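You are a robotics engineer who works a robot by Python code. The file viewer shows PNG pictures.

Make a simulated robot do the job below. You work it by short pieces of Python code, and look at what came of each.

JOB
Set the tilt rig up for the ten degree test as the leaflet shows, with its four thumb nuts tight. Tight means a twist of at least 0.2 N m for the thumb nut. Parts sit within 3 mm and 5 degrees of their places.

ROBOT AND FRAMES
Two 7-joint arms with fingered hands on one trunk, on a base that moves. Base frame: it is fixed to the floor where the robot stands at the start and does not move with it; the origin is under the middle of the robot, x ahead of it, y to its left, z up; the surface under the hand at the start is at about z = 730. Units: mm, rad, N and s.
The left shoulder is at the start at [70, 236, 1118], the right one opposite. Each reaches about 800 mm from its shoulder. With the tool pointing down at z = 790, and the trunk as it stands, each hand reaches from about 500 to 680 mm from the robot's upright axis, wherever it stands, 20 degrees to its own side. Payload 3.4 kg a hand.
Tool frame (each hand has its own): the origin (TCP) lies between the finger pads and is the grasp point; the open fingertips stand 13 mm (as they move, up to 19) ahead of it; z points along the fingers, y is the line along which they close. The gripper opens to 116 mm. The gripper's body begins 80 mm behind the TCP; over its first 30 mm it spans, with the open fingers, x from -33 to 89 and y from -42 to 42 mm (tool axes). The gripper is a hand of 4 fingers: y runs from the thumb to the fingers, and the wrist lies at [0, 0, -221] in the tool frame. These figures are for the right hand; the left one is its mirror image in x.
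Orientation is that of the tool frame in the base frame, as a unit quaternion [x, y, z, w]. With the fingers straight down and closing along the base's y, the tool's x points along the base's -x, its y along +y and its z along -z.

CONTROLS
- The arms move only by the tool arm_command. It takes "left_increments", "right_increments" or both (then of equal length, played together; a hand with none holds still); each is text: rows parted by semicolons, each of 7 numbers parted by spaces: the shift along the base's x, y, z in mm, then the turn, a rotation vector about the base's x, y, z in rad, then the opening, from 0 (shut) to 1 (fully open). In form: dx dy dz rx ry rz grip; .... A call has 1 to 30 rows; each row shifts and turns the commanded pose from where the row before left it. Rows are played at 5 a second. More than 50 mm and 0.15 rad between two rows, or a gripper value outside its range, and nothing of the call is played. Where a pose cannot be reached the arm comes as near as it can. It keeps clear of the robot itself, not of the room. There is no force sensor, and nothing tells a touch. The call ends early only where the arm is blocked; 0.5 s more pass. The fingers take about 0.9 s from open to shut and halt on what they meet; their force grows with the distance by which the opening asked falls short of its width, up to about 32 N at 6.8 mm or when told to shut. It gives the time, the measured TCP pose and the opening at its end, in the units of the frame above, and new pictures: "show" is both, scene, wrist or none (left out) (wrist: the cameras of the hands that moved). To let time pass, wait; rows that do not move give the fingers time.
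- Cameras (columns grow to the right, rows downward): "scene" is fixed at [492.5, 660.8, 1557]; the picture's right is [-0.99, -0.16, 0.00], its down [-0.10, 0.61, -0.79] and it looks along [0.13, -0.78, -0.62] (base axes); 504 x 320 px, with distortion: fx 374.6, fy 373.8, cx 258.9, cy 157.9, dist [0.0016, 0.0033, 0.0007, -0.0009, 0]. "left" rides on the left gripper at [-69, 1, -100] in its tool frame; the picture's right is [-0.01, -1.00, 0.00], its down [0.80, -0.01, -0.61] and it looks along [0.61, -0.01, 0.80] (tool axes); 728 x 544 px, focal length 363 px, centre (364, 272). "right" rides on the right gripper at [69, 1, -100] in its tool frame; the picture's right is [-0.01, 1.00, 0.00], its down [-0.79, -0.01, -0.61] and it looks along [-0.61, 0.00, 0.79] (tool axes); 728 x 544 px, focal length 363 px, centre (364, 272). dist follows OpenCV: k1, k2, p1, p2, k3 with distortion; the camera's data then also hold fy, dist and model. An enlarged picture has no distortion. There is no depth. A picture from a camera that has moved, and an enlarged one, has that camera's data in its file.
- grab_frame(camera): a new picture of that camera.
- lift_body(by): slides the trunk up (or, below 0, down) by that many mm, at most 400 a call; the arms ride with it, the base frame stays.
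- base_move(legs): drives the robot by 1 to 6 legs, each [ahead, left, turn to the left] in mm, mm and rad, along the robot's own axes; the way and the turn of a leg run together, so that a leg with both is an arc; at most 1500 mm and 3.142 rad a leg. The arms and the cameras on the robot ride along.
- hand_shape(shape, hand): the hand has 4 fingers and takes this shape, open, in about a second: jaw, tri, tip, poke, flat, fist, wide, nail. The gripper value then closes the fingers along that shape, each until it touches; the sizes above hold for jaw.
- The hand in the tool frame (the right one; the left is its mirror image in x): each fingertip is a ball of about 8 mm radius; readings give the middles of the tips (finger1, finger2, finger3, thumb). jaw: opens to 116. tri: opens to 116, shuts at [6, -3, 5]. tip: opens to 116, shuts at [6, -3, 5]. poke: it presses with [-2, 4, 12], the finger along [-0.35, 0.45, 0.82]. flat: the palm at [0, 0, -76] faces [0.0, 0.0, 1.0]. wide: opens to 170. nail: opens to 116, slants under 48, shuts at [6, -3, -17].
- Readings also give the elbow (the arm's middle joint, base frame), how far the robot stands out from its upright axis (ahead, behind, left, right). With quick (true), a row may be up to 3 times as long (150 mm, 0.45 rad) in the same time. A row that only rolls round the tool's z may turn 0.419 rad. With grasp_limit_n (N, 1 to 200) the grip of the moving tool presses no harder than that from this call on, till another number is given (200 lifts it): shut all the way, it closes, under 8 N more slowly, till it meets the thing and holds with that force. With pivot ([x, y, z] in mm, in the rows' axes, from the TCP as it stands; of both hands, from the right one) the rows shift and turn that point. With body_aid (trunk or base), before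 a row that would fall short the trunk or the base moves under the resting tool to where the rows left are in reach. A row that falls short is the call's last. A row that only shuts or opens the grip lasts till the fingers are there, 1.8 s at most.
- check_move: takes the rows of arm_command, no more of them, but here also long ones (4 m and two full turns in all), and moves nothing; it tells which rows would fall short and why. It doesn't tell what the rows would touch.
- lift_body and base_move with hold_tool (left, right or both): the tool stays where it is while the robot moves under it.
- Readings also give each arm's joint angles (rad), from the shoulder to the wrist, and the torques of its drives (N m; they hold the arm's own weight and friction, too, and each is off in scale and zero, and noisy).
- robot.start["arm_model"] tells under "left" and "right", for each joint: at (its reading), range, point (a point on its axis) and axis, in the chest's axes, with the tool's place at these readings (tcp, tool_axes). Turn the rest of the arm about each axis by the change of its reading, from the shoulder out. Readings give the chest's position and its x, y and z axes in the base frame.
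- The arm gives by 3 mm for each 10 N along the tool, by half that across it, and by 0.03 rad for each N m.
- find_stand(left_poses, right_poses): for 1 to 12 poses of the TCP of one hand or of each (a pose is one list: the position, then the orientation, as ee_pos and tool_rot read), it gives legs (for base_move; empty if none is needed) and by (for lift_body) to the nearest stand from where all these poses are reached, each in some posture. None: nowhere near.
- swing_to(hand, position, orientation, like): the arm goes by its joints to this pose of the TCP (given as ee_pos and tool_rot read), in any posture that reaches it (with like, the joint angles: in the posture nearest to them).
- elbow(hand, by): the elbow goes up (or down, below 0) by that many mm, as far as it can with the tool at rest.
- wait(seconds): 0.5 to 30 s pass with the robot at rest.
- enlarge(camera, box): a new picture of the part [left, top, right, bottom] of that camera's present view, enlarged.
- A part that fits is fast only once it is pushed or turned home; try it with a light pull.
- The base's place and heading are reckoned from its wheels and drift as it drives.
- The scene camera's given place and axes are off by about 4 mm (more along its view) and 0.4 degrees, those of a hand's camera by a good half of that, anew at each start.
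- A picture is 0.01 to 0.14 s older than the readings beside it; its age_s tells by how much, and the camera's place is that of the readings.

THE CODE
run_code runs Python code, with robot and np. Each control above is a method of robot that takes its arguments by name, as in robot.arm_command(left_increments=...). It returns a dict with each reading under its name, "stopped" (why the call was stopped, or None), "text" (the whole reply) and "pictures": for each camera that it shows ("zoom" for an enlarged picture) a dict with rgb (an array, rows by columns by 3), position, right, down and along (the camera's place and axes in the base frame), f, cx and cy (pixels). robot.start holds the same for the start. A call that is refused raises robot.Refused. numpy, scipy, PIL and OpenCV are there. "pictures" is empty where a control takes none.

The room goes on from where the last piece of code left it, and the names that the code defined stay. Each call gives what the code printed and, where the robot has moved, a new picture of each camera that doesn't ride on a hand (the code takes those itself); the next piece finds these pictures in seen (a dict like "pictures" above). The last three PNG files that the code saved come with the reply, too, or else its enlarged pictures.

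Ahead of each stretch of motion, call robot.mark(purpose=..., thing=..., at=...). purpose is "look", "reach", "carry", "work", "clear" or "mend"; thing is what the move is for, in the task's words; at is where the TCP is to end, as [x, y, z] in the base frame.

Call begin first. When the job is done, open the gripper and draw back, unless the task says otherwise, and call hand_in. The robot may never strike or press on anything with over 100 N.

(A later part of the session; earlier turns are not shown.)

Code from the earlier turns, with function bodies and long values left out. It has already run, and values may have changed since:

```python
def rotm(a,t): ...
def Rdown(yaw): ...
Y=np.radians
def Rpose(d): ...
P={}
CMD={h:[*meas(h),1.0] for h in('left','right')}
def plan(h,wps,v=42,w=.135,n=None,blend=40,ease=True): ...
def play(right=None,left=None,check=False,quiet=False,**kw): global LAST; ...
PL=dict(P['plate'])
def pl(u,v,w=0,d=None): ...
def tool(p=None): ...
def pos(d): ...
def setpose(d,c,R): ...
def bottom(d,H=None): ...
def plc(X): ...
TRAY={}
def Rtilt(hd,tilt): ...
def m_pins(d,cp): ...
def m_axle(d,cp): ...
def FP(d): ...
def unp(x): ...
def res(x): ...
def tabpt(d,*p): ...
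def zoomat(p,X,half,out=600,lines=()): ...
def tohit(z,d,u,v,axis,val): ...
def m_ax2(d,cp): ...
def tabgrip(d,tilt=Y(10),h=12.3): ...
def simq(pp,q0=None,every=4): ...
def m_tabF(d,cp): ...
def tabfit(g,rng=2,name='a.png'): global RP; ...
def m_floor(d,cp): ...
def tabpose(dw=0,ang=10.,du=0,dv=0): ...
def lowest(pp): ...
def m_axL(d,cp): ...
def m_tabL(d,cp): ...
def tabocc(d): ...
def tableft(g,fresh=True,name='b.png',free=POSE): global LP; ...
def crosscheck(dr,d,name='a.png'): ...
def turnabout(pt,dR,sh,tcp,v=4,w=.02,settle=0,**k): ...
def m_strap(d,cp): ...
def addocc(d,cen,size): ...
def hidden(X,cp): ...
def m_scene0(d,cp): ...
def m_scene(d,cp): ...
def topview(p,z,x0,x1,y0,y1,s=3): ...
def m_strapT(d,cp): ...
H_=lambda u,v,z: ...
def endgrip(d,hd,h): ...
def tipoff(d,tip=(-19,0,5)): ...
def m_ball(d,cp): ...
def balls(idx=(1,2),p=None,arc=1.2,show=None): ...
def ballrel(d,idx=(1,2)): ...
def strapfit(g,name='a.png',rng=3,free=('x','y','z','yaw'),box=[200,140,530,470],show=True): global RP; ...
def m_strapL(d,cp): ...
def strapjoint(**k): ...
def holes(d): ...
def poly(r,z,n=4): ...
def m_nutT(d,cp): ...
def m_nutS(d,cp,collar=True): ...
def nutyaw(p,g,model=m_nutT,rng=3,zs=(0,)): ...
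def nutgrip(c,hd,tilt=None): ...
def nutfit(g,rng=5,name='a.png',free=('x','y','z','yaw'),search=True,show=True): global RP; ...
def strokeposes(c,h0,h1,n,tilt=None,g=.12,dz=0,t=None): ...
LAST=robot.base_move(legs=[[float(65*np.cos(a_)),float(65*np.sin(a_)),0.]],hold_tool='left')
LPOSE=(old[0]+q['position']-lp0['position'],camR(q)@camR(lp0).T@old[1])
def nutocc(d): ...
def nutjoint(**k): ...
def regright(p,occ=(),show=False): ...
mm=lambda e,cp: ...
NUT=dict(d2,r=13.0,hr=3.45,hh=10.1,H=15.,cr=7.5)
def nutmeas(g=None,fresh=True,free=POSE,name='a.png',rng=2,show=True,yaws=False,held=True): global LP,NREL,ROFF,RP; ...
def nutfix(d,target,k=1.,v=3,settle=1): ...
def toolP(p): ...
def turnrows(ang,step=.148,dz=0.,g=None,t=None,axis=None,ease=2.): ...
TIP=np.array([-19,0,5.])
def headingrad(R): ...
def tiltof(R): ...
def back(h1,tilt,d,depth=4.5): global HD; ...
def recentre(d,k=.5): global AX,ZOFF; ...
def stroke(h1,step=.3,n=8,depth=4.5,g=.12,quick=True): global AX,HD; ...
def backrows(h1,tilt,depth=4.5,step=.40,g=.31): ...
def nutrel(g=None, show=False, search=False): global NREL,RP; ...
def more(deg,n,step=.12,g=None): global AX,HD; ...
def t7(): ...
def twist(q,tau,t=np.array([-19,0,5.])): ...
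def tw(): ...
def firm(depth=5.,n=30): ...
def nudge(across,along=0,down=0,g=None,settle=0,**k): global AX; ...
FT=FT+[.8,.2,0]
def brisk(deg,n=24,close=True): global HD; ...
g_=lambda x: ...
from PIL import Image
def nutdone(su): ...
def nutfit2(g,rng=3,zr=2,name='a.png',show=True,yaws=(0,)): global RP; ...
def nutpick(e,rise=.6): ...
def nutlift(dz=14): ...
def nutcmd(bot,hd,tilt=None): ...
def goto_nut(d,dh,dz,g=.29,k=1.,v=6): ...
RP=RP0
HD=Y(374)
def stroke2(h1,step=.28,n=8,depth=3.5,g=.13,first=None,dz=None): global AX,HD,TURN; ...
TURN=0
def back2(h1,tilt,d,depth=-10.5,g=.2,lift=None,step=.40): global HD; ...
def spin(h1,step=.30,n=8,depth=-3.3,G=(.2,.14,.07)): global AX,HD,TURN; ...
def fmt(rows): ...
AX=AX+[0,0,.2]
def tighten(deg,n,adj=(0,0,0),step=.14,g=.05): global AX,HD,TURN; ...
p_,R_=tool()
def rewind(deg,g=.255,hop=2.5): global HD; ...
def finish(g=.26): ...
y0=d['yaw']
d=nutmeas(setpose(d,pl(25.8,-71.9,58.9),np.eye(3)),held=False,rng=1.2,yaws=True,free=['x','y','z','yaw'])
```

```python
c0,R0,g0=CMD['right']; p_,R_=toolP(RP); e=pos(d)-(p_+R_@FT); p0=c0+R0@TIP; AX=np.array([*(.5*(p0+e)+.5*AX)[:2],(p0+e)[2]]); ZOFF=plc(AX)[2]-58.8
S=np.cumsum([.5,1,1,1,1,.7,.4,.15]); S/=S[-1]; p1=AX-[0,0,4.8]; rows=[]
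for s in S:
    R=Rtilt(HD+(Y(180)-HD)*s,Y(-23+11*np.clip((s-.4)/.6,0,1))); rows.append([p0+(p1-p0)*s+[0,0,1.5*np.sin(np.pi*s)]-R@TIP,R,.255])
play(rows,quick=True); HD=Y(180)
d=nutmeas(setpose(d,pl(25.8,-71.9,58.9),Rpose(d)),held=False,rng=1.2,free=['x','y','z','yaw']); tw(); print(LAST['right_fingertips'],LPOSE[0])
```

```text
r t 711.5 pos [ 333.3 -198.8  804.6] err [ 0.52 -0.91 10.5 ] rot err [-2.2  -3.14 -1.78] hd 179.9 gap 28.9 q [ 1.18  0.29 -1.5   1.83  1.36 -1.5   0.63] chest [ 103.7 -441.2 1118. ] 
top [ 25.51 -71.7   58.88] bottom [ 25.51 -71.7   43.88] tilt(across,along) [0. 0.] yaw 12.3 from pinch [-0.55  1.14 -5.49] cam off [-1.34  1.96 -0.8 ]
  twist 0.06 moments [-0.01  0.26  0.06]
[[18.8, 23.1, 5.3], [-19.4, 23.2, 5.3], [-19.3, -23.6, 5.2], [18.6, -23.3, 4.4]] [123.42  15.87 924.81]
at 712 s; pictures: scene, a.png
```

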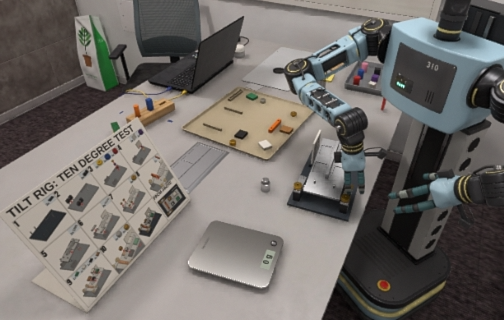

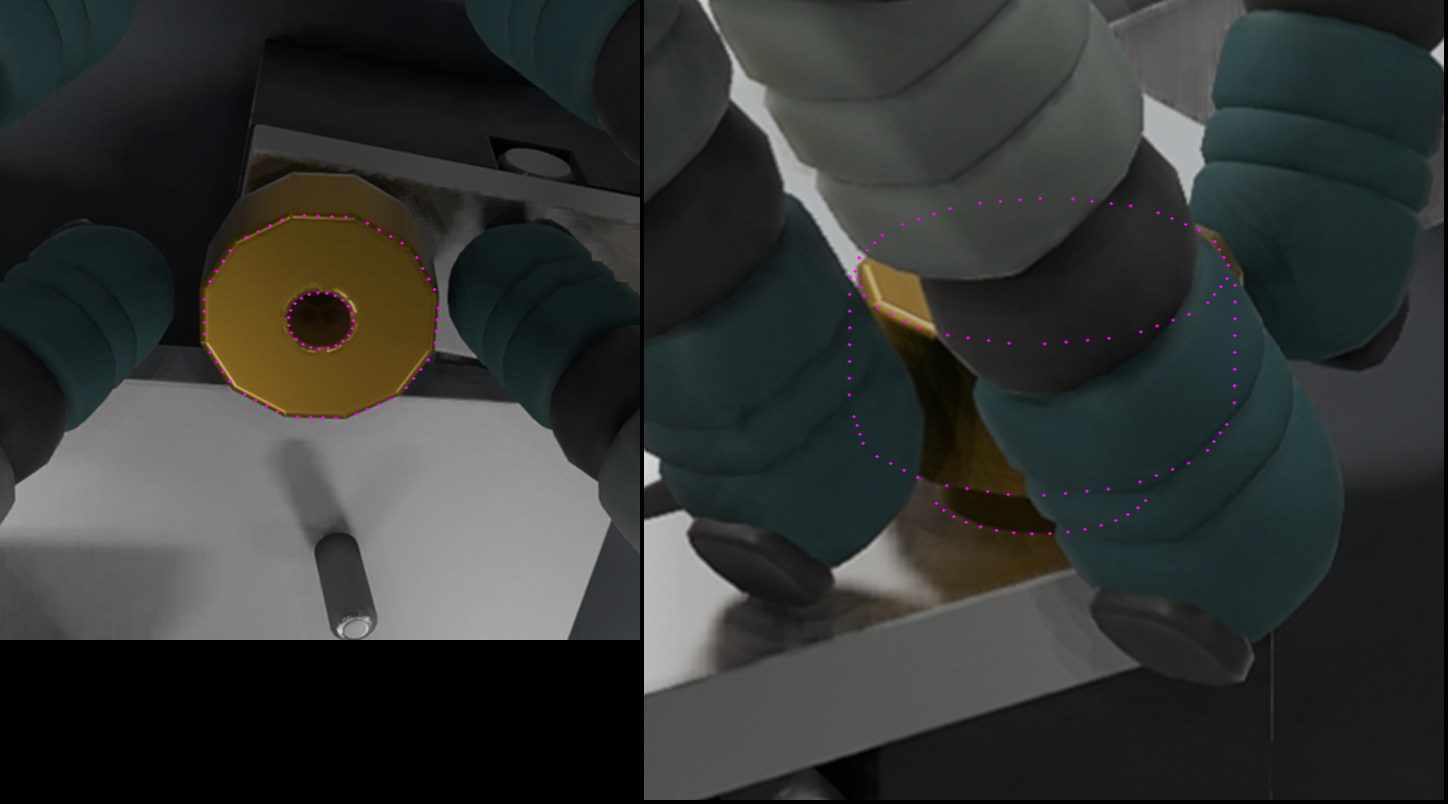

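```python
y0=d['yaw']; tighten(38,23,adj=(0,1.0,-.4)); finish(.25)
d=nutmeas(setpose(d,pl(25.8,-71.9,58.9),np.eye(3)),held=False,rng=1.2,yaws=True,free=['x','y','z','yaw']); tw(); print('turned (mod 30)',np.degrees(y0-d['yaw'])%30,LPOSE[0])
```

```text
r t 714.1 pos [ 339.5 -189.   804.2] err [ 3.01 -2.91  9.7 ] rot err [-9.89  1.51  2.84] hd 142.1 gap 20.0 q [ 1.13  0.33 -1.47  1.89  1.22 -1.46  1.3 ] chest [ 105.1 -443.1 1119. ] 
[9.98, -4.92, 8.44, 3.16, -0.38, 2.5, 0.15] [[-19.3, 14.8, 3.2], [-18.9, -16.8, 2.3]]
  twist 0.24 moments [-1.04  2.31  0.15]
top [ 25.95 -71.38  58.59] bottom [ 25.95 -71.38  43.59] tilt(across,along) [0. 0.] yaw 26.5 from pinch [-1.54 -1.35 -4.77] cam off [-0.27  1.58 -1.37]
  twist 0.03 moments [0.05 0.21 0.03]
turned (mod 30) 15.856667410427033 [124.15  16.42 924.13]
at 716 s; pictures: scene, b.png, a.png
```

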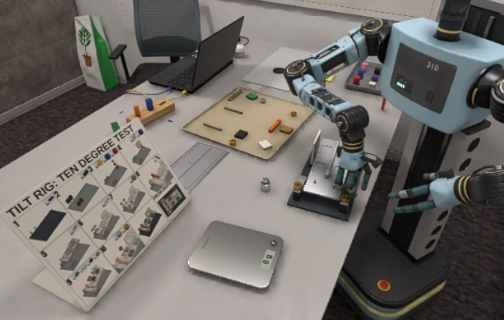

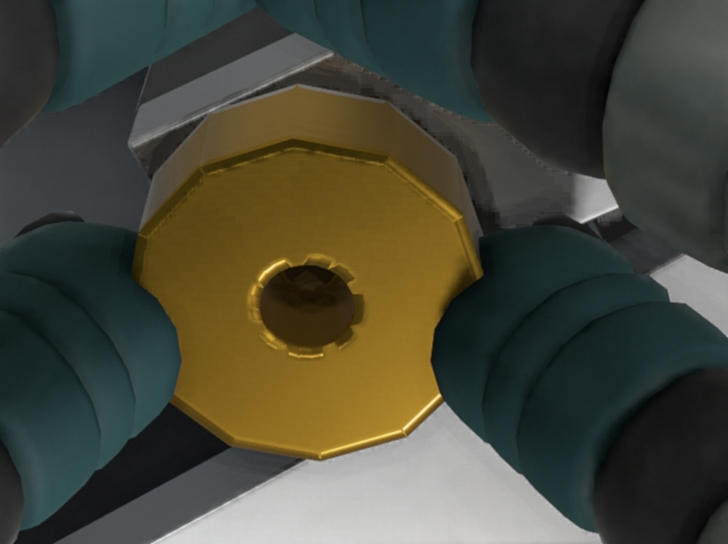

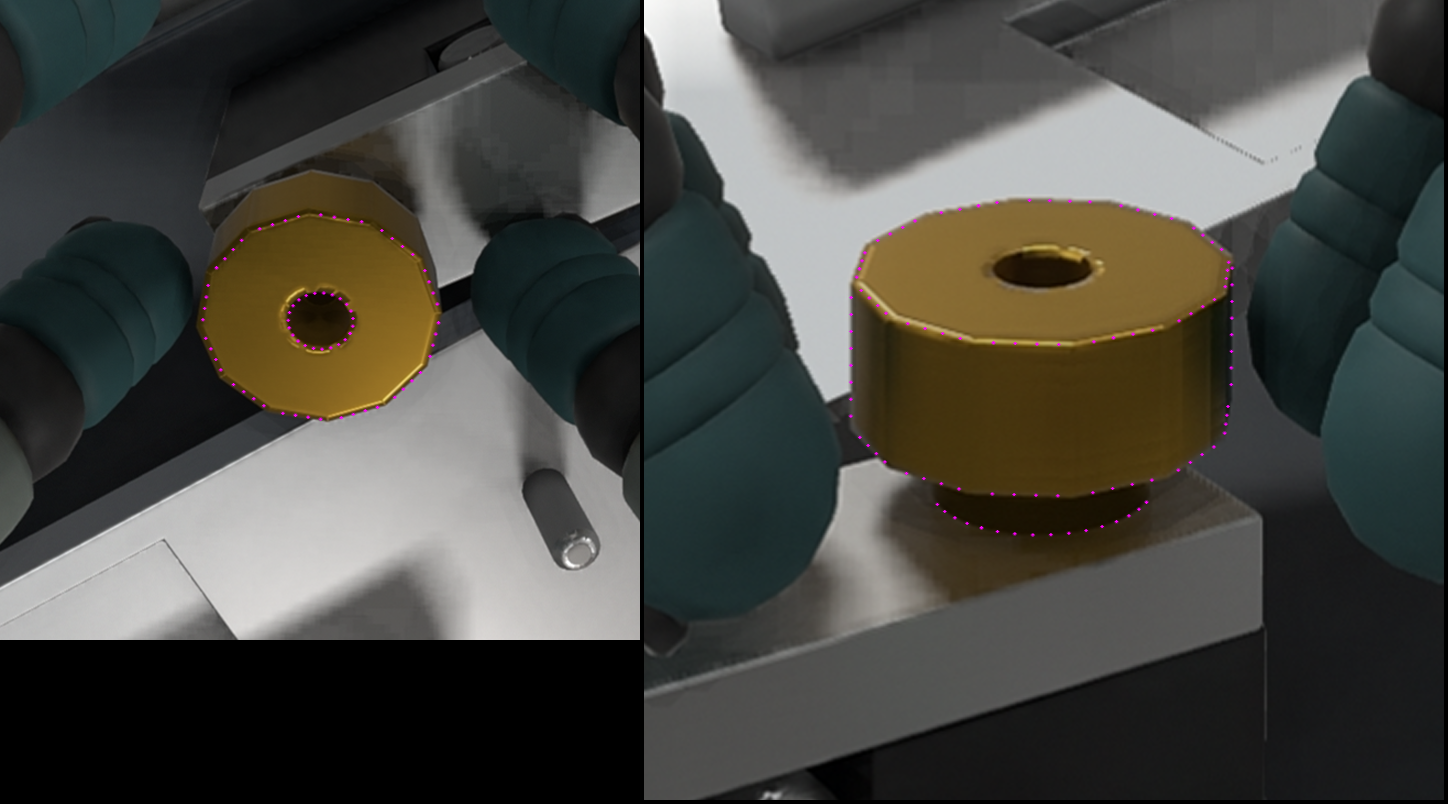

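```python
nutdone((26,-72))
c0,R0,g0=CMD['right']; hd=Y(249); NT=Y(-18); COFF=np.array([1.5,-1.0,-9.5])
cH,RH=nutgrip(pos(P['n4'])+[0,0,18],hd); cH=cH+COFF
wps=[(c0+[0,0,22],R0,.27),(c0+[22,-8,62],Rtilt(Y(150),Y(-13)),.3),(np.array([505,-300,862.]),Rtilt(Y(185),Y(-16)),.3),(np.array([585,-520,845.]),Rtilt(Y(222),NT),.3),(cH+[2,10,30],RH,.3),(cH,RH,.3)]
pp=plan('right',wps,blend=22); simq(pp,every=3)
if play(pp,check=True):
    robot.mark(purpose='reach',thing='fourth thumb nut',at=(cH-COFF-[0,0,23]).round().tolist())
    play(pp+[pp[-1]])
    d=nutfit2(dict(NUT,x=563,y=-680.5,z=749,yaw=.42,rx=0,ry=0),rng=4.4,zr=2.4,yaws=(-8,-4,0,4,8))
```

```text
0 [ 337. -186.  814.] hd 142 [ 1.14  0.34 -1.45  1.91  1.23 -1.47  1.3 ] 0.000
3 [ 410. -231.  859.] hd 162 [ 1.21  0.59 -1.33  1.96  1.49 -1.54  0.76] 0.000
6 [ 501. -300.  862.] hd 184 [ 1.21  0.84 -1.29  1.89  1.63 -1.64  0.07] 0.000
9 [ 545. -410.  854.] hd 203 [ 1.16  1.17 -1.28  2.    1.66 -1.69 -0.46] 0.000
12 [ 583. -522.  843.] hd 222 [ 1.11  1.48 -1.3   2.05  1.6  -1.69 -1.04] 0.000
15 [ 568. -636.  811.] hd 241 [ 0.99  1.83 -1.42  2.21  1.45 -1.47 -1.54] 0.000
18 [ 559. -694.  766.] hd 249 [ 0.91  1.93 -1.58  2.19  1.31 -1.24 -1.73] 0.000
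19 rows: every row is in reach
right 
r t 721.6 pos [ 557.7 -693.9  776.5] err [-1.34  0.36 10.18] rot err [ 3.46 -0.22 -3.73] hd 248.8 gap 34.3 q [ 0.9   1.96 -1.54  2.23  1.33 -1.26 -1.73] chest [ 103.9 -443.6 1120.7] 
{'x': 562.11, 'y': -680.72, 'z': 750.09, 'yaw': 0.5328} n 72 in 66 med 0.047
top from pinch (across, along, down) [-0.09 -0.26 16.39] flat off 6.6 pinch z by reading 766.2 [[-19.4, 25.3, 5.6], [-18.9, -24.3, 5.1]]
at 722 s; pictures: scene, a.png
```

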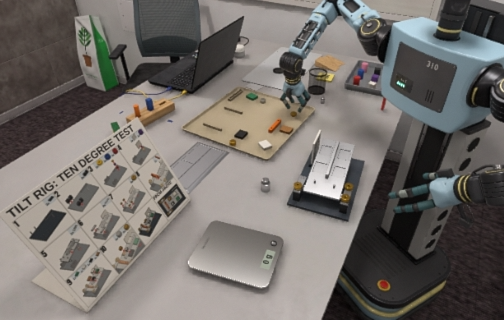

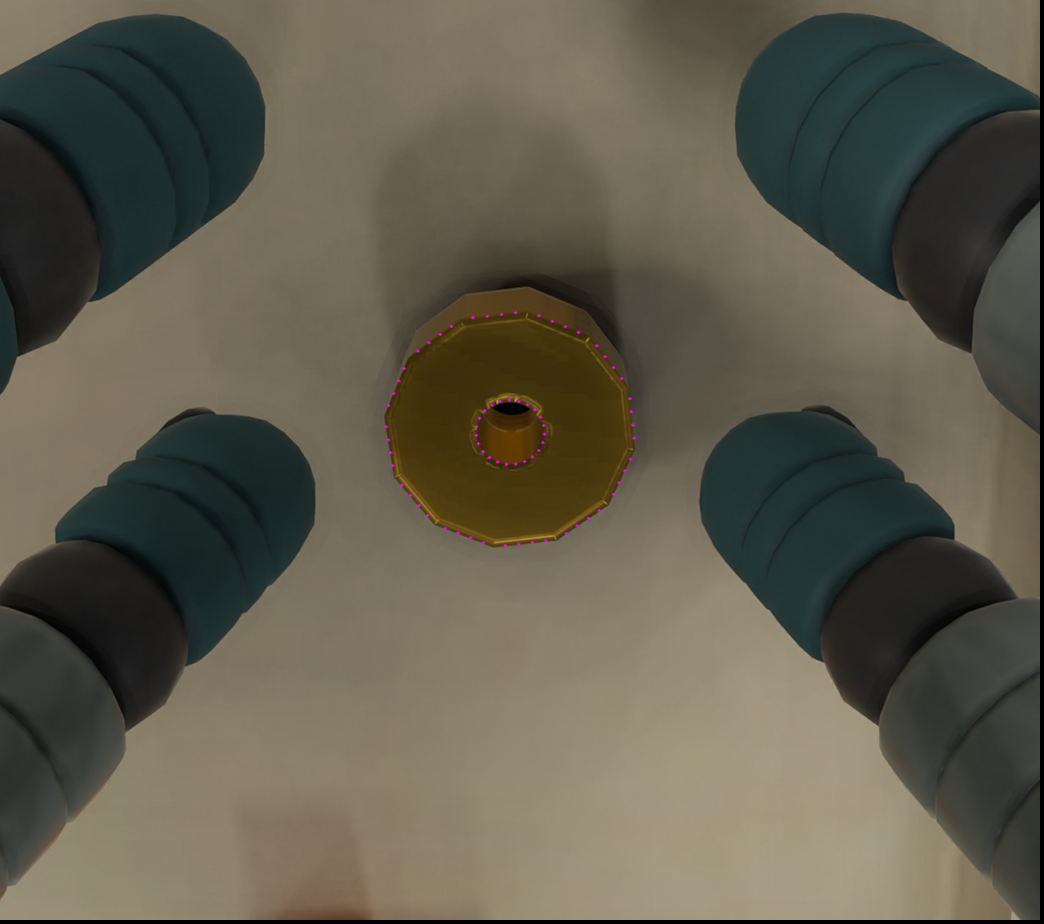

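```python
goto_nut(d,Y(6.8),20.6,g=.28)
d=nutfit2(d,rng=2.4,zr=2.4,yaws=(-2,0,2))
```

```text
r t 723.0 pos [ 560.4 -694.8  756.7] err [-0.78  0.07 10.98] rot err [ 1.07  4.49 -4.27] hd 255.6 gap 32.1 q [ 0.86  1.92 -1.57  2.2   1.25 -1.2  -1.79] chest [ 104.  -443.6 1120.7] 
{'x': 562.5, 'y': -681.44, 'z': 750.66, 'yaw': 0.5331} n 72 in 64 med 0.050
top from pinch (across, along, down) [ 0.64  1.11 -4.58] flat off -0.1 pinch z by reading 746.4 [[-18.5, 23.4, 5.3], [-19.1, -23.8, 4.1]]
at 723 s; pictures: scene, a.png
```

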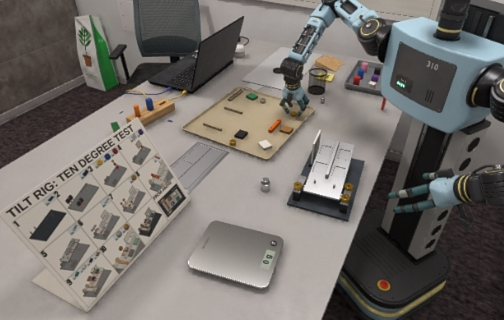

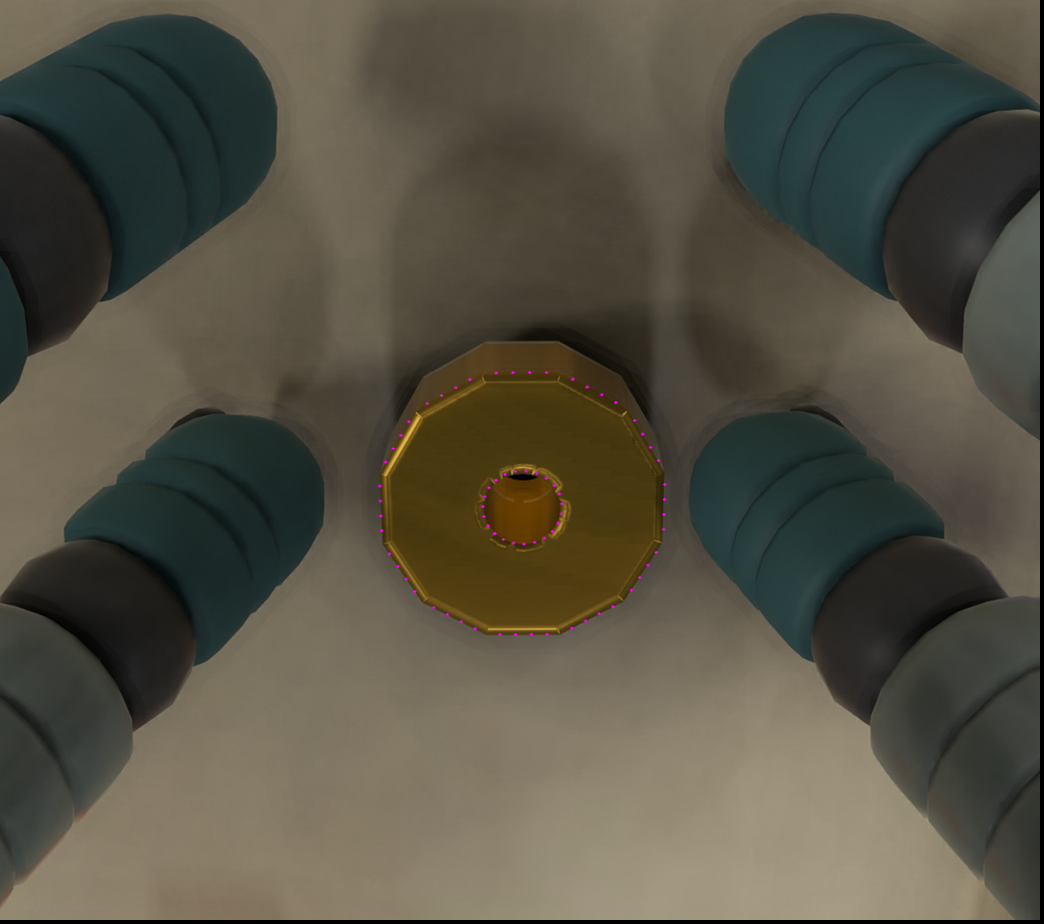

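```python
c0,R0,g0=CMD['right']; s=Rdown(Y(255.6))@[1.0,1.2,.7]
play([[c0+s*.7,R0,.25],[c0+s,R0,.20],[c0+s,R0,.12]],grasp_limit_n=8); print(LAST['right_fingertips'])
d=nutfit2(d,rng=2,zr=2.4,show=False); p_,R_=tool(RP); NREL=(R_.T@(pos(d)-p_),R_.T@Rpose(d)); dep=(Rdown(headingrad(R_)).T@tipoff(d,FT))[2]
if dep<-4:
    robot.mark(purpose='carry',thing='fourth thumb nut',at=(nutgrip(pl(26,72,58),Y(358))[0]).round().tolist())
    nutlift(16); d=nutrel(show='a.png'); print(NREL[0])
```

```text
r t 728.6 pos [ 559.4 -696.8  755.4] err [-0.37 -1.26 10.38] rot err [ 2.53  3.12 -2.52] hd 255.7 gap 19.9 q [ 0.86  1.92 -1.58  2.2   1.25 -1.2  -1.79] chest [ 104.  -443.6 1120.7] 
[[18.6, 8.2, 1.1], [-18.8, 16.8, 4.4], [-18.6, -18.6, 4.0], [19.2, -10.8, 1.9]]
{'x': 563.45, 'y': -682.44, 'z': 750.47, 'yaw': 0.5632} n 50 in 43 med 0.066
top from pinch (across, along, down) [-0.11 -0.7  -5.46] flat off 1.6 pinch z by reading 745.1 [[-18.8, 16.8, 4.4], [-18.6, -18.6, 4.0]]
r t 734.8 pos [ 559.6 -696.2  773.1] err [-0.17 -0.66 12.08] rot err [ 2.53  3.12 -2.52] hd 255.7 gap 19.9 q [ 0.87  1.96 -1.54  2.24  1.28 -1.23 -1.81] chest [ 103.9 -443.6 1120.7] 
cmd hd 142.0 nut-hand 2.8 from pinch [-0.19 -0.67 -5.22] t5-7 [0.03, -0.3, 0.05] rot err z -2.5 tips [-18.8  16.8   4.4 -18.6 -18.6   4. ]
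[-15.67  -0.36   0.27]
at 737 s; pictures: scene, a.png
```

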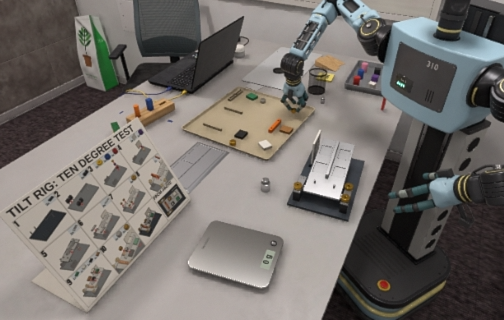

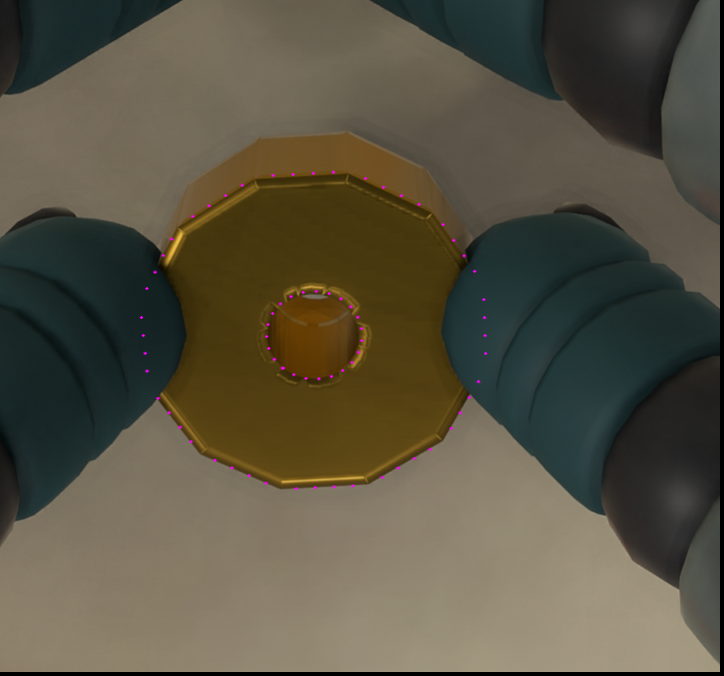

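```python
TRAY.pop('n4',None); SU=(26,72); COFF=np.array([2.3,-1.0,-9.7])
c0,R0,g0=CMD['right']; cH,RH=nutcmd(pl(*SU,52.4+8),Y(360))
wps=[(c0+[2,6,35],R0,g0),(np.array([580,-520,835.]),Rtilt(Y(295),NT),g0),(np.array([555,-340,845.]),Rtilt(Y(335),NT),g0),(cH+[3,-8,20],RH,g0),(cH,RH,g0)]
pp=plan('right',wps,blend=22,v=36); q=simq(pp)
if play(pp,check=True):
    play(pp+[pp[-1]]); d=nutmeas(rng=3.2)
```

```text
0 [ 561. -693.  777.] hd 256 [ 0.88  1.95 -1.53  2.23  1.29 -1.25 -1.81] 0.000
4 [ 574. -577.  822.] hd 282 [ 0.95  1.67 -1.31  2.34  1.24 -1.57 -1.93] 0.000
8 [ 570. -445.  839.] hd 312 [ 1.03  1.19 -1.26  2.27  1.13 -1.81 -2.15] 0.000
12 [ 543. -312.  842.] hd 342 [ 1.14  0.75 -1.34  2.07  1.02 -1.85 -2.48] 0.000
16 [ 507. -227.  813.] hd 360 [ 1.16  0.48 -1.45  1.86  0.92 -1.74 -2.7 ] 0.000
17 rows: every row is in reach
right 
r t 744.4 pos [ 505.7 -225.6  825. ] err [-1.49  1.23 11.87] rot err [-1.35 -1.02 -4.26] hd 359.8 gap 19.9 q [ 1.3   0.49 -1.54  1.89  1.03 -1.71 -2.63] chest [ 104.9 -440.5 1117.6] 
top [24.61 70.33 75.27] bottom [24.68 70.53 60.27] tilt(across,along) [-12.  -7.] yaw 18.4 from pinch [-1.14 -0.79 -3.13] cam off [-3.23  2.31 -0.8 ]
at 745 s; pictures: scene, a.png
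```

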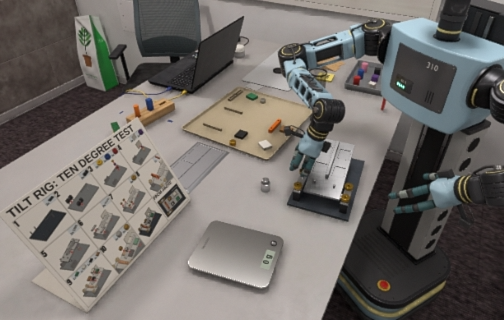

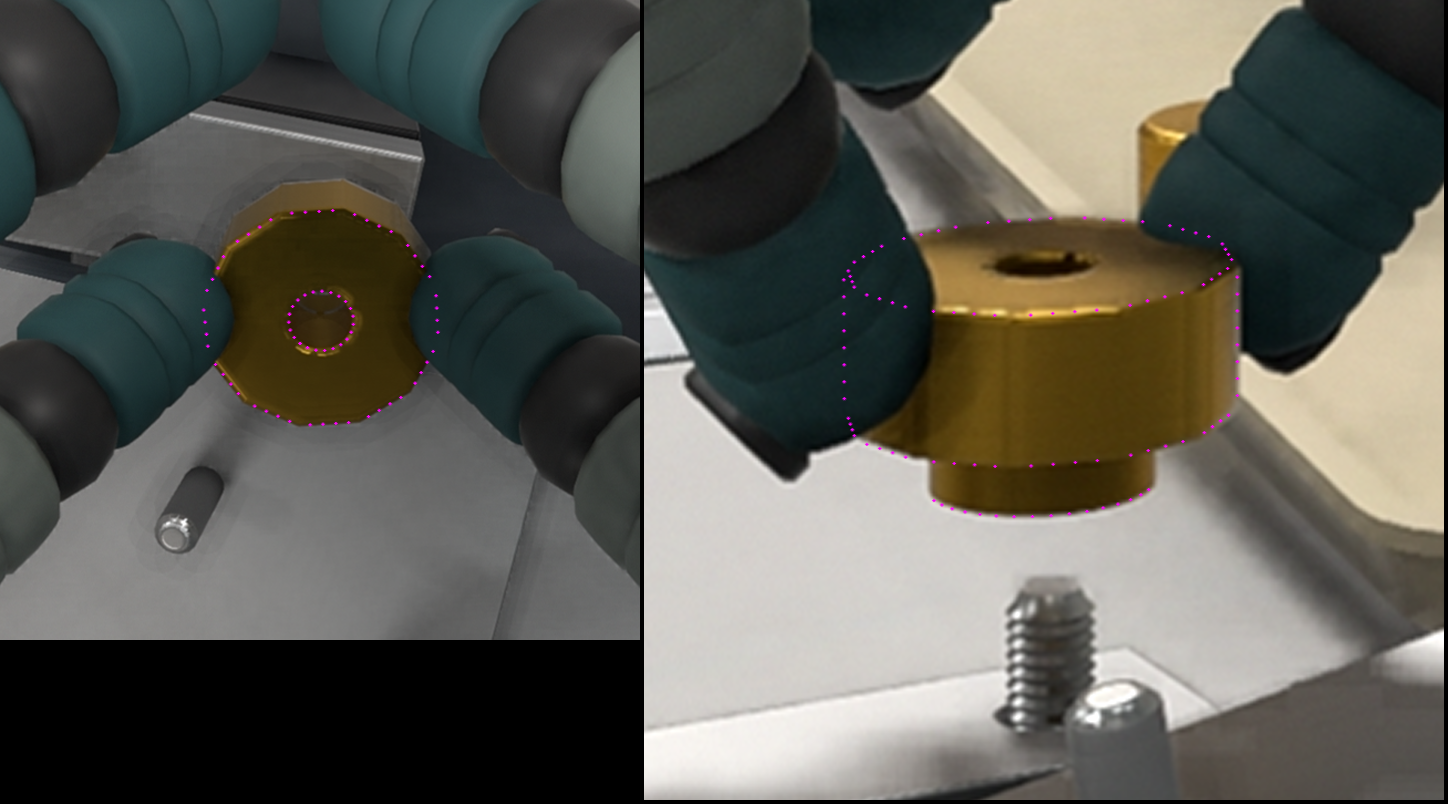

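```python
c0,R0,g0=CMD['right']; s=Rpose(PL)@[1.3,1.3,0]
play([[c0+s*.7-[0,0,2.],R0,g0],[c0+s-[0,0,4.2],R0,g0],[c0+s-[0,0,6.],R0,g0]]); d=nutmeas(rng=2.4); print(LAST['right_fingertips'])
```

```text
r t 745.6 pos [ 508.2 -227.3  818.4] err [-0.01  1.07 11.27] rot err [-1.35 -1.02 -4.26] hd 359.8 gap 19.9 q [ 1.29  0.49 -1.55  1.88  1.02 -1.69 -2.64] chest [ 104.9 -440.5 1117.6] 
top [26.04 72.36 68.18] bottom [26.05 72.62 53.18] tilt(across,along) [-17.  -4.] yaw 18.7 from pinch [-0.69 -0.78 -4.09] cam off [-3.31  2.06 -1.22]
[[18.6, 8.2, 1.1], [-18.8, 16.8, 4.4], [-18.6, -18.6, 4.0], [19.2, -10.8, 1.9]]
at 746 s; pictures: scene, a.png
```

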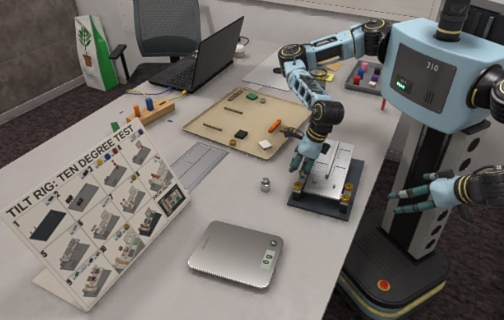

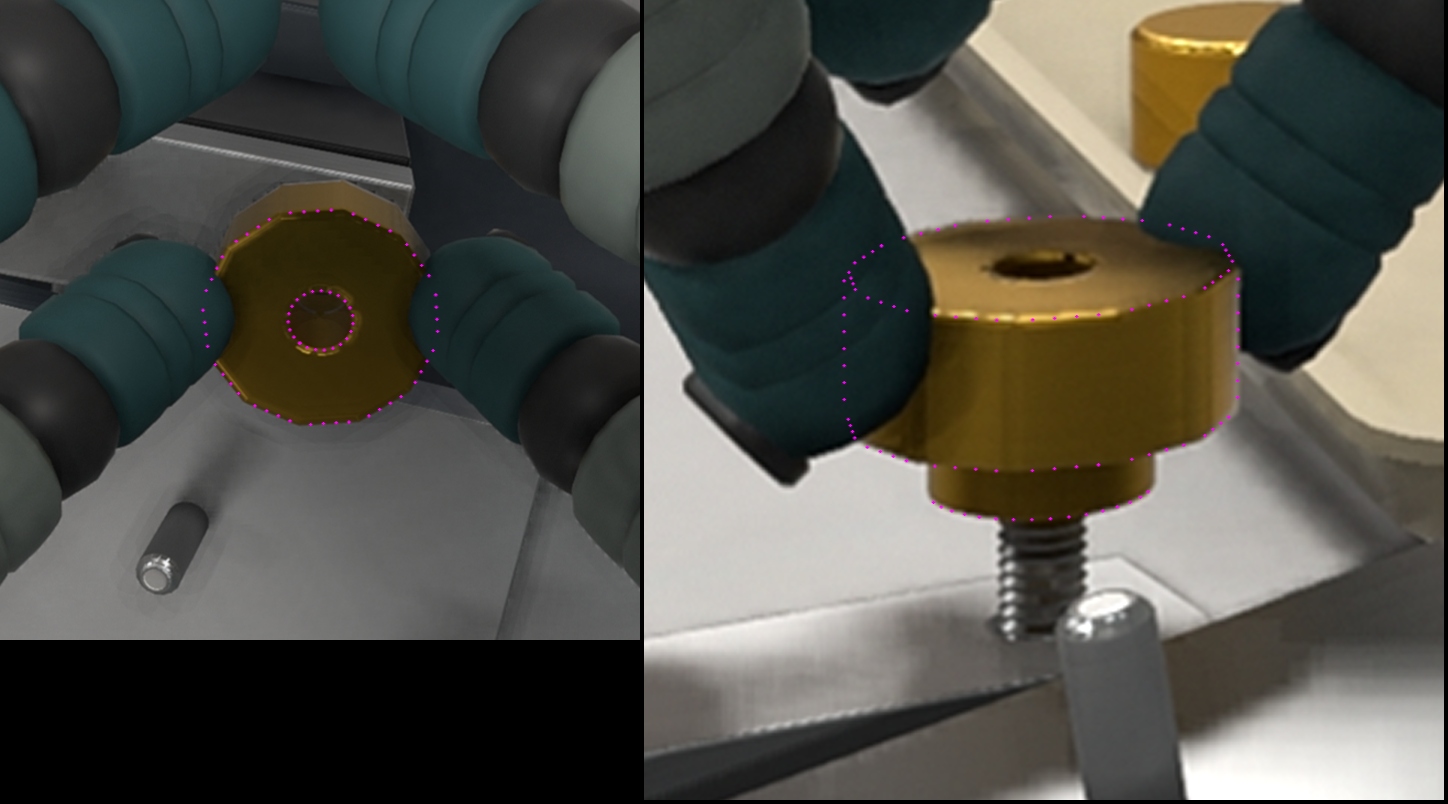

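```python
c0,R0,g0=CMD['right']; s=Rpose(PL)@[0,-.35,0]
play([[c0+s-[0,0,1.15*k],R0,g0] for k in(1,2,3,4,5)]); d=nutmeas(rng=1.6); print(LAST['right_joint torques'],LAST['right_fingertips'])
```

```text
r t 747.2 pos [ 508.  -227.7  818.8] err [ 0.13  0.6  17.42] rot err [ 4.89  0.96 -5.3 ] hd 359.6 gap 12.8 q [ 1.29  0.5  -1.55  1.89  1.02 -1.69 -2.64] chest [ 103.8 -442.2 1118.1] 
top [25.81 73.48 67.  ] bottom [25.65 74.01 52.01] tilt(across,along) [-37.   4.] yaw 20.3 from pinch [ 0.68 -1.08 -2.45] cam off [-4.07  1.74  0.15]
[5.01, -0.09, 1.23, 1.23, 1.36, 0.01, -0.05] [[19.0, 15.3, 3.9], [-19.0, 11.1, 3.7], [-19.7, -11.9, 3.9], [19.2, -15.7, 4.8]]
at 747 s; pictures: scene, a.png
```

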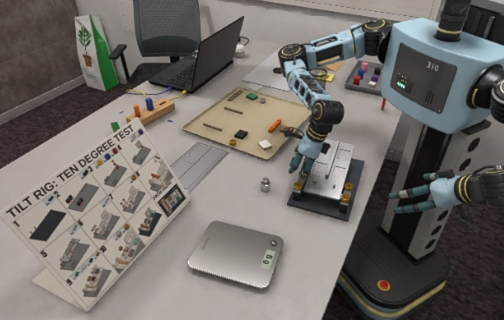

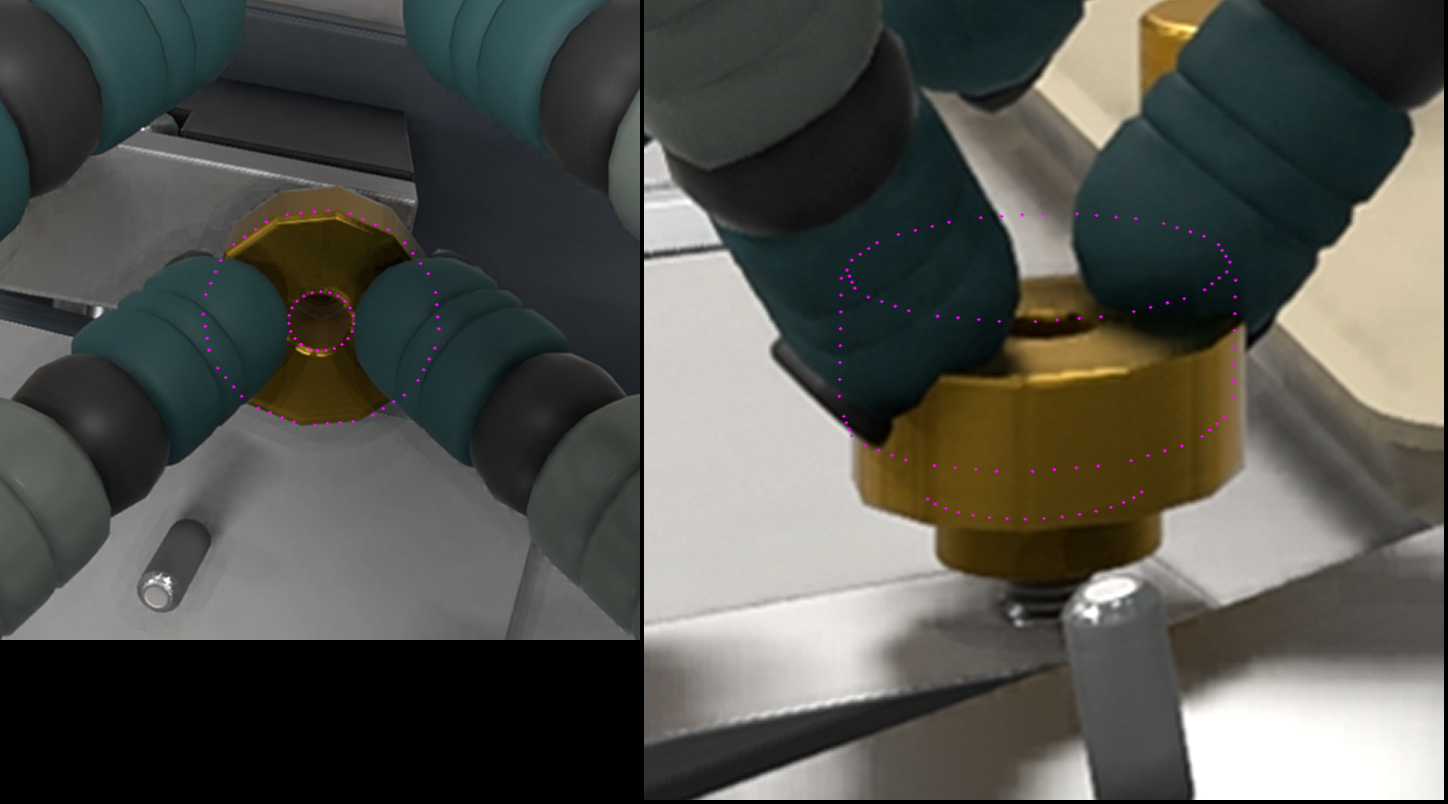

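```python
d=nutmeas(setpose(d,pl(26,72,63.15),np.eye(3)),held=False,rng=1.2,yaws=True); print(LPOSE[0])
```

```text
top [25.72 71.75 63.36] bottom [25.7  71.87 48.36] tilt(across,along) [-8. -0.] yaw 20.0 from pinch [-0.98 -1.51  1.18] cam off [-4.09  1.72  0.15]
[122.75  15.69 925.48]
at 747 s; pictures: a.png
```

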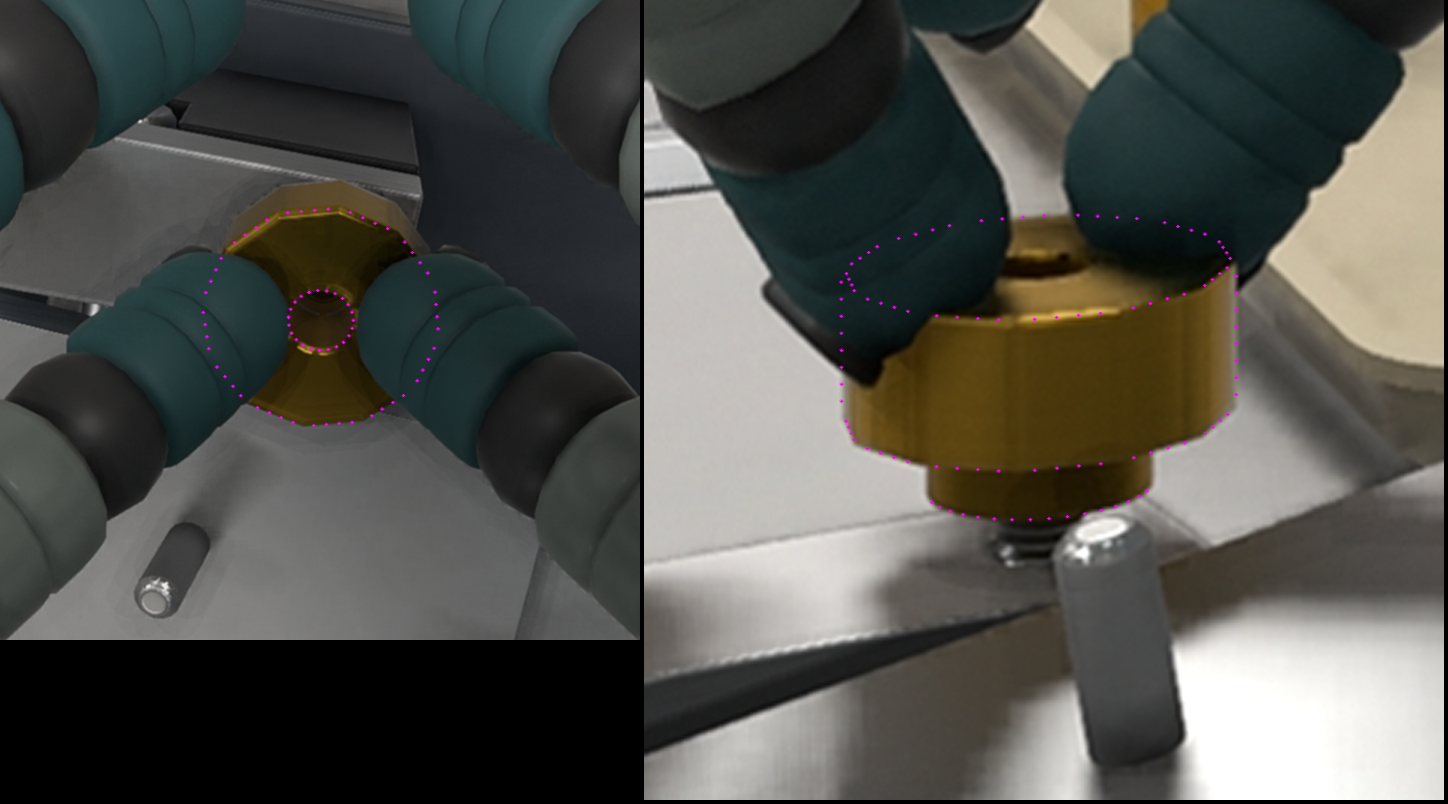

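```python
HD=Y(360); c0,R0,g0=CMD['right']; AX=c0+R0@TIP+Rdown(HD)@[-.7,-1.0,-5.0]; ZOFF=plc(AX)[2]-63.3; print(plc(AX),ZOFF); TURN=0
robot.mark(purpose='work',thing='fourth thumb nut',at=(c0+[0,0,17]).round().tolist())
spin(Y(34),step=.26,depth=-2.4,G=(.10,.08,.07))
d=nutmeas(setpose(d,pl(25.8,71.9,62.4),np.eye(3)),held=False,rng=1.2,yaws=True); print(LPOSE[0],TURN,48.3-TURN/360)
```

```text
[27.67 72.92 53.42] -9.877226176666838
26 rows: every row is in reach
right 
r t 753.1 pos [ 504.2 -218.7  820.2] err [-0.14 -0.64 12.32] rot err [ 0.34  1.49 -1.6 ] hd 33.9 gap 10.5 q [ 1.    0.57 -1.26  2.    0.82 -1.68  2.94] chest [ 104.3 -441.9 1118.5] 
  torques [8.16, -0.25, 4.9, 1.73, -0.15, -0.03, 0.07] [[-19.4, 9.9, 2.8], [-19.7, -11.9, 3.9]]
top [25.88 72.05 62.38] bottom [25.9  72.08 47.38] tilt(across,along) [-1. -2.] yaw 27.0 from pinch [-0.37 -1.54  5.94] cam off [-0.9   1.04 -0.86]
[123.09  15.9  925.57] 326.0 47.39444444444444
at 753 s; pictures: scene, a.png
```

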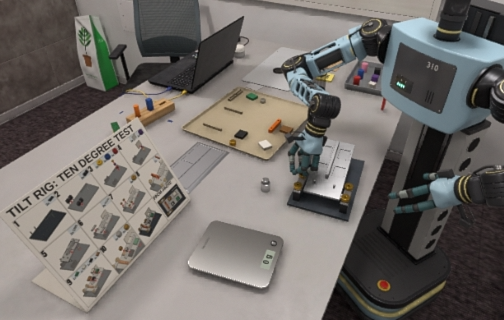

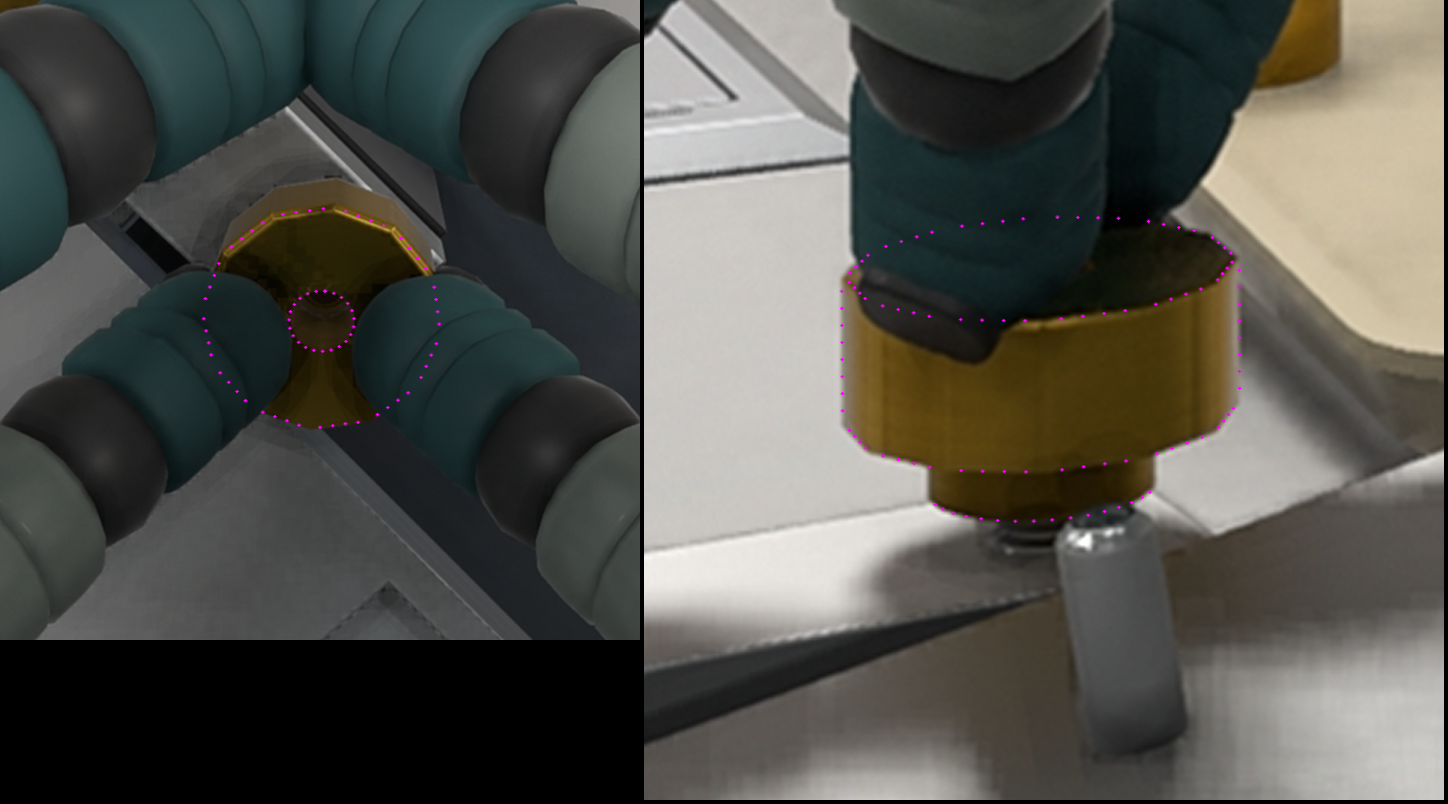

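```python
for k in range(4):
    d=back2(Y(370),Y(-14),d); recentre(d,.6); ex=48.3-TURN/360; print('TURN',TURN,'expected bottom %.2f'%ex)
    if abs(plc(bottom(d))[2]-ex)>.4: print('check'); break
    if k<3: spin(Y(35),depth=-2.4)
```

```text
19 rows: every row is in reach
right 
r t 757.3 pos [ 507.6 -224.9  825.3] err [-0.01 -0.59 10.5 ] rot err [-0.94  0.78 -3.16] hd 9.8 gap 23.1 q [ 1.46  0.54 -1.69  1.9   1.19 -1.52 -2.79] chest [ 105.1 -442.4 1119.7] 
top [25.96 72.12 62.35] bottom [25.96 72.12 47.35] tilt(across,along) [0. 0.] yaw 29.2 from pinch [ 0.27 -2.42 12.92] cam off [-2.8   1.1   0.05]
  left cam [123.47  16.44 925.85]
  axis [ 490.55 -225.84  793.4 ] seen [ 490.5  -224.87  792.43]
TURN 326.0 expected bottom 47.39
24 rows: every row is in reach
right 
r t 762.7 pos [ 504.8 -215.8  819.9] err [ 0.13  0.16 15.59] rot err [-0.38  2.28  3.44] hd 35.2 gap 8.0 q [ 0.99  0.54 -1.22  1.93  0.88 -1.69  2.87] chest [ 103.9 -440.7 1118.9] 
  torques [6.1, -0.46, 2.51, 1.96, 0.62, 0.45, 0.16] [[-18.6, 12.9, 4.9], [-19.1, -12.9, 5.3]]
19 rows: every row is in reach
right 
r t 767.1 pos [ 507.3 -222.5  825.2] err [-0.22  0.35 12.79] rot err [-3.4   0.57  0.55] hd 10.1 gap 22.0 q [ 1.46  0.53 -1.69  1.89  1.19 -1.52 -2.8 ] chest [ 104.4 -441.9 1116.1] 
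top [25.98 72.04 61.49] bottom [25.98 72.04 46.49] tilt(across,along) [0. 0.] yaw 29.7 from pinch [-0.46 -0.17 12.16] cam off [-1.58  0.7  -0.44]
  left cam [123.28  16.02 925.76]
  axis [ 490.27 -225.79  791.47] seen [ 490.07 -225.75  790.81]
TURN 661.0 expected bottom 46.46
24 rows: every row is in reach
right 
r t 772.4 pos [ 504.6 -215.4  817.8] err [ 0.22  0.51 15.41] rot err [-2.11  1.99  0.72] hd 35.0 gap 12.0 q [ 0.95  0.53 -1.18  1.93  0.85 -1.71  2.85] chest [ 103.  -442.6 1119.4] 
  torques [9.87, -0.05, 5.5, 1.66, -0.63, 0.44, 0.14] [[-18.8, 11.8, 2.9], [-19.3, -10.9, 2.9]]
19 rows: every row is in reach
right 
r t 776.8 pos [ 506.2 -223.3  824.6] err [-1.03 -0.5  14.11] rot err [-5.07  2.41 -3.63] hd 9.9 gap 23.1 q [ 1.44  0.53 -1.67  1.9   1.18 -1.53 -2.8 ] chest [ 104.7 -441.1 1116. ] 
top [25.96 72.08 60.61] bottom [25.96 72.08 45.61] tilt(across,along) [0. 0.] yaw 4.0 from pinch [ 0.2  -0.09 12.91] cam off [-3.22  2.21  0.9 ]
  left cam [123.28  15.81 925.5 ]
  axis [ 490.38 -225.72  789.1 ] seen [ 490.45 -225.67  788.13]
TURN 996.0 expected bottom 45.53
24 rows: every row is in reach
right 
r t 782.3 pos [ 503.3 -214.9  818.3] err [-1.19  0.94 18.29] rot err [-3.17 -0.42 -1.48] hd 35.0 gap 7.5 q [ 0.92  0.51 -1.15  1.93  0.82 -1.74  2.84] chest [ 104.  -440.9 1118.2] 
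  torques [5.66, -0.89, 2.27, 1.7, 0.88, 0.05, 0.16] [[-18.5, 13.2, 5.2], [-19.1, -13.5, 6.4]]
19 rows: every row is in reach
right 
r t 786.6 pos [ 506.8 -222.7  821.9] err [-0.54  0.02 13.79] rot err [-4.89  0.44 -3.65] hd 9.9 gap 23.5 q [ 1.43  0.53 -1.67  1.89  1.17 -1.53 -2.79] chest [ 103.8 -442.  1117.9] 
top [25.9  72.08 59.71] bottom [25.9  72.08 44.71] tilt(across,along) [0. 0.] yaw 24.7 from pinch [ 0.54  0.48 11.52] cam off [-2.82  2.02 -1.21]
  left cam [123.24  15.79 925.47]
  axis [ 490.74 -225.95  787.55] seen [ 490.99 -226.1   787.15]
TURN 1331.0 expected bottom 44.60
at 787 s; pictures: scene, a.png
```

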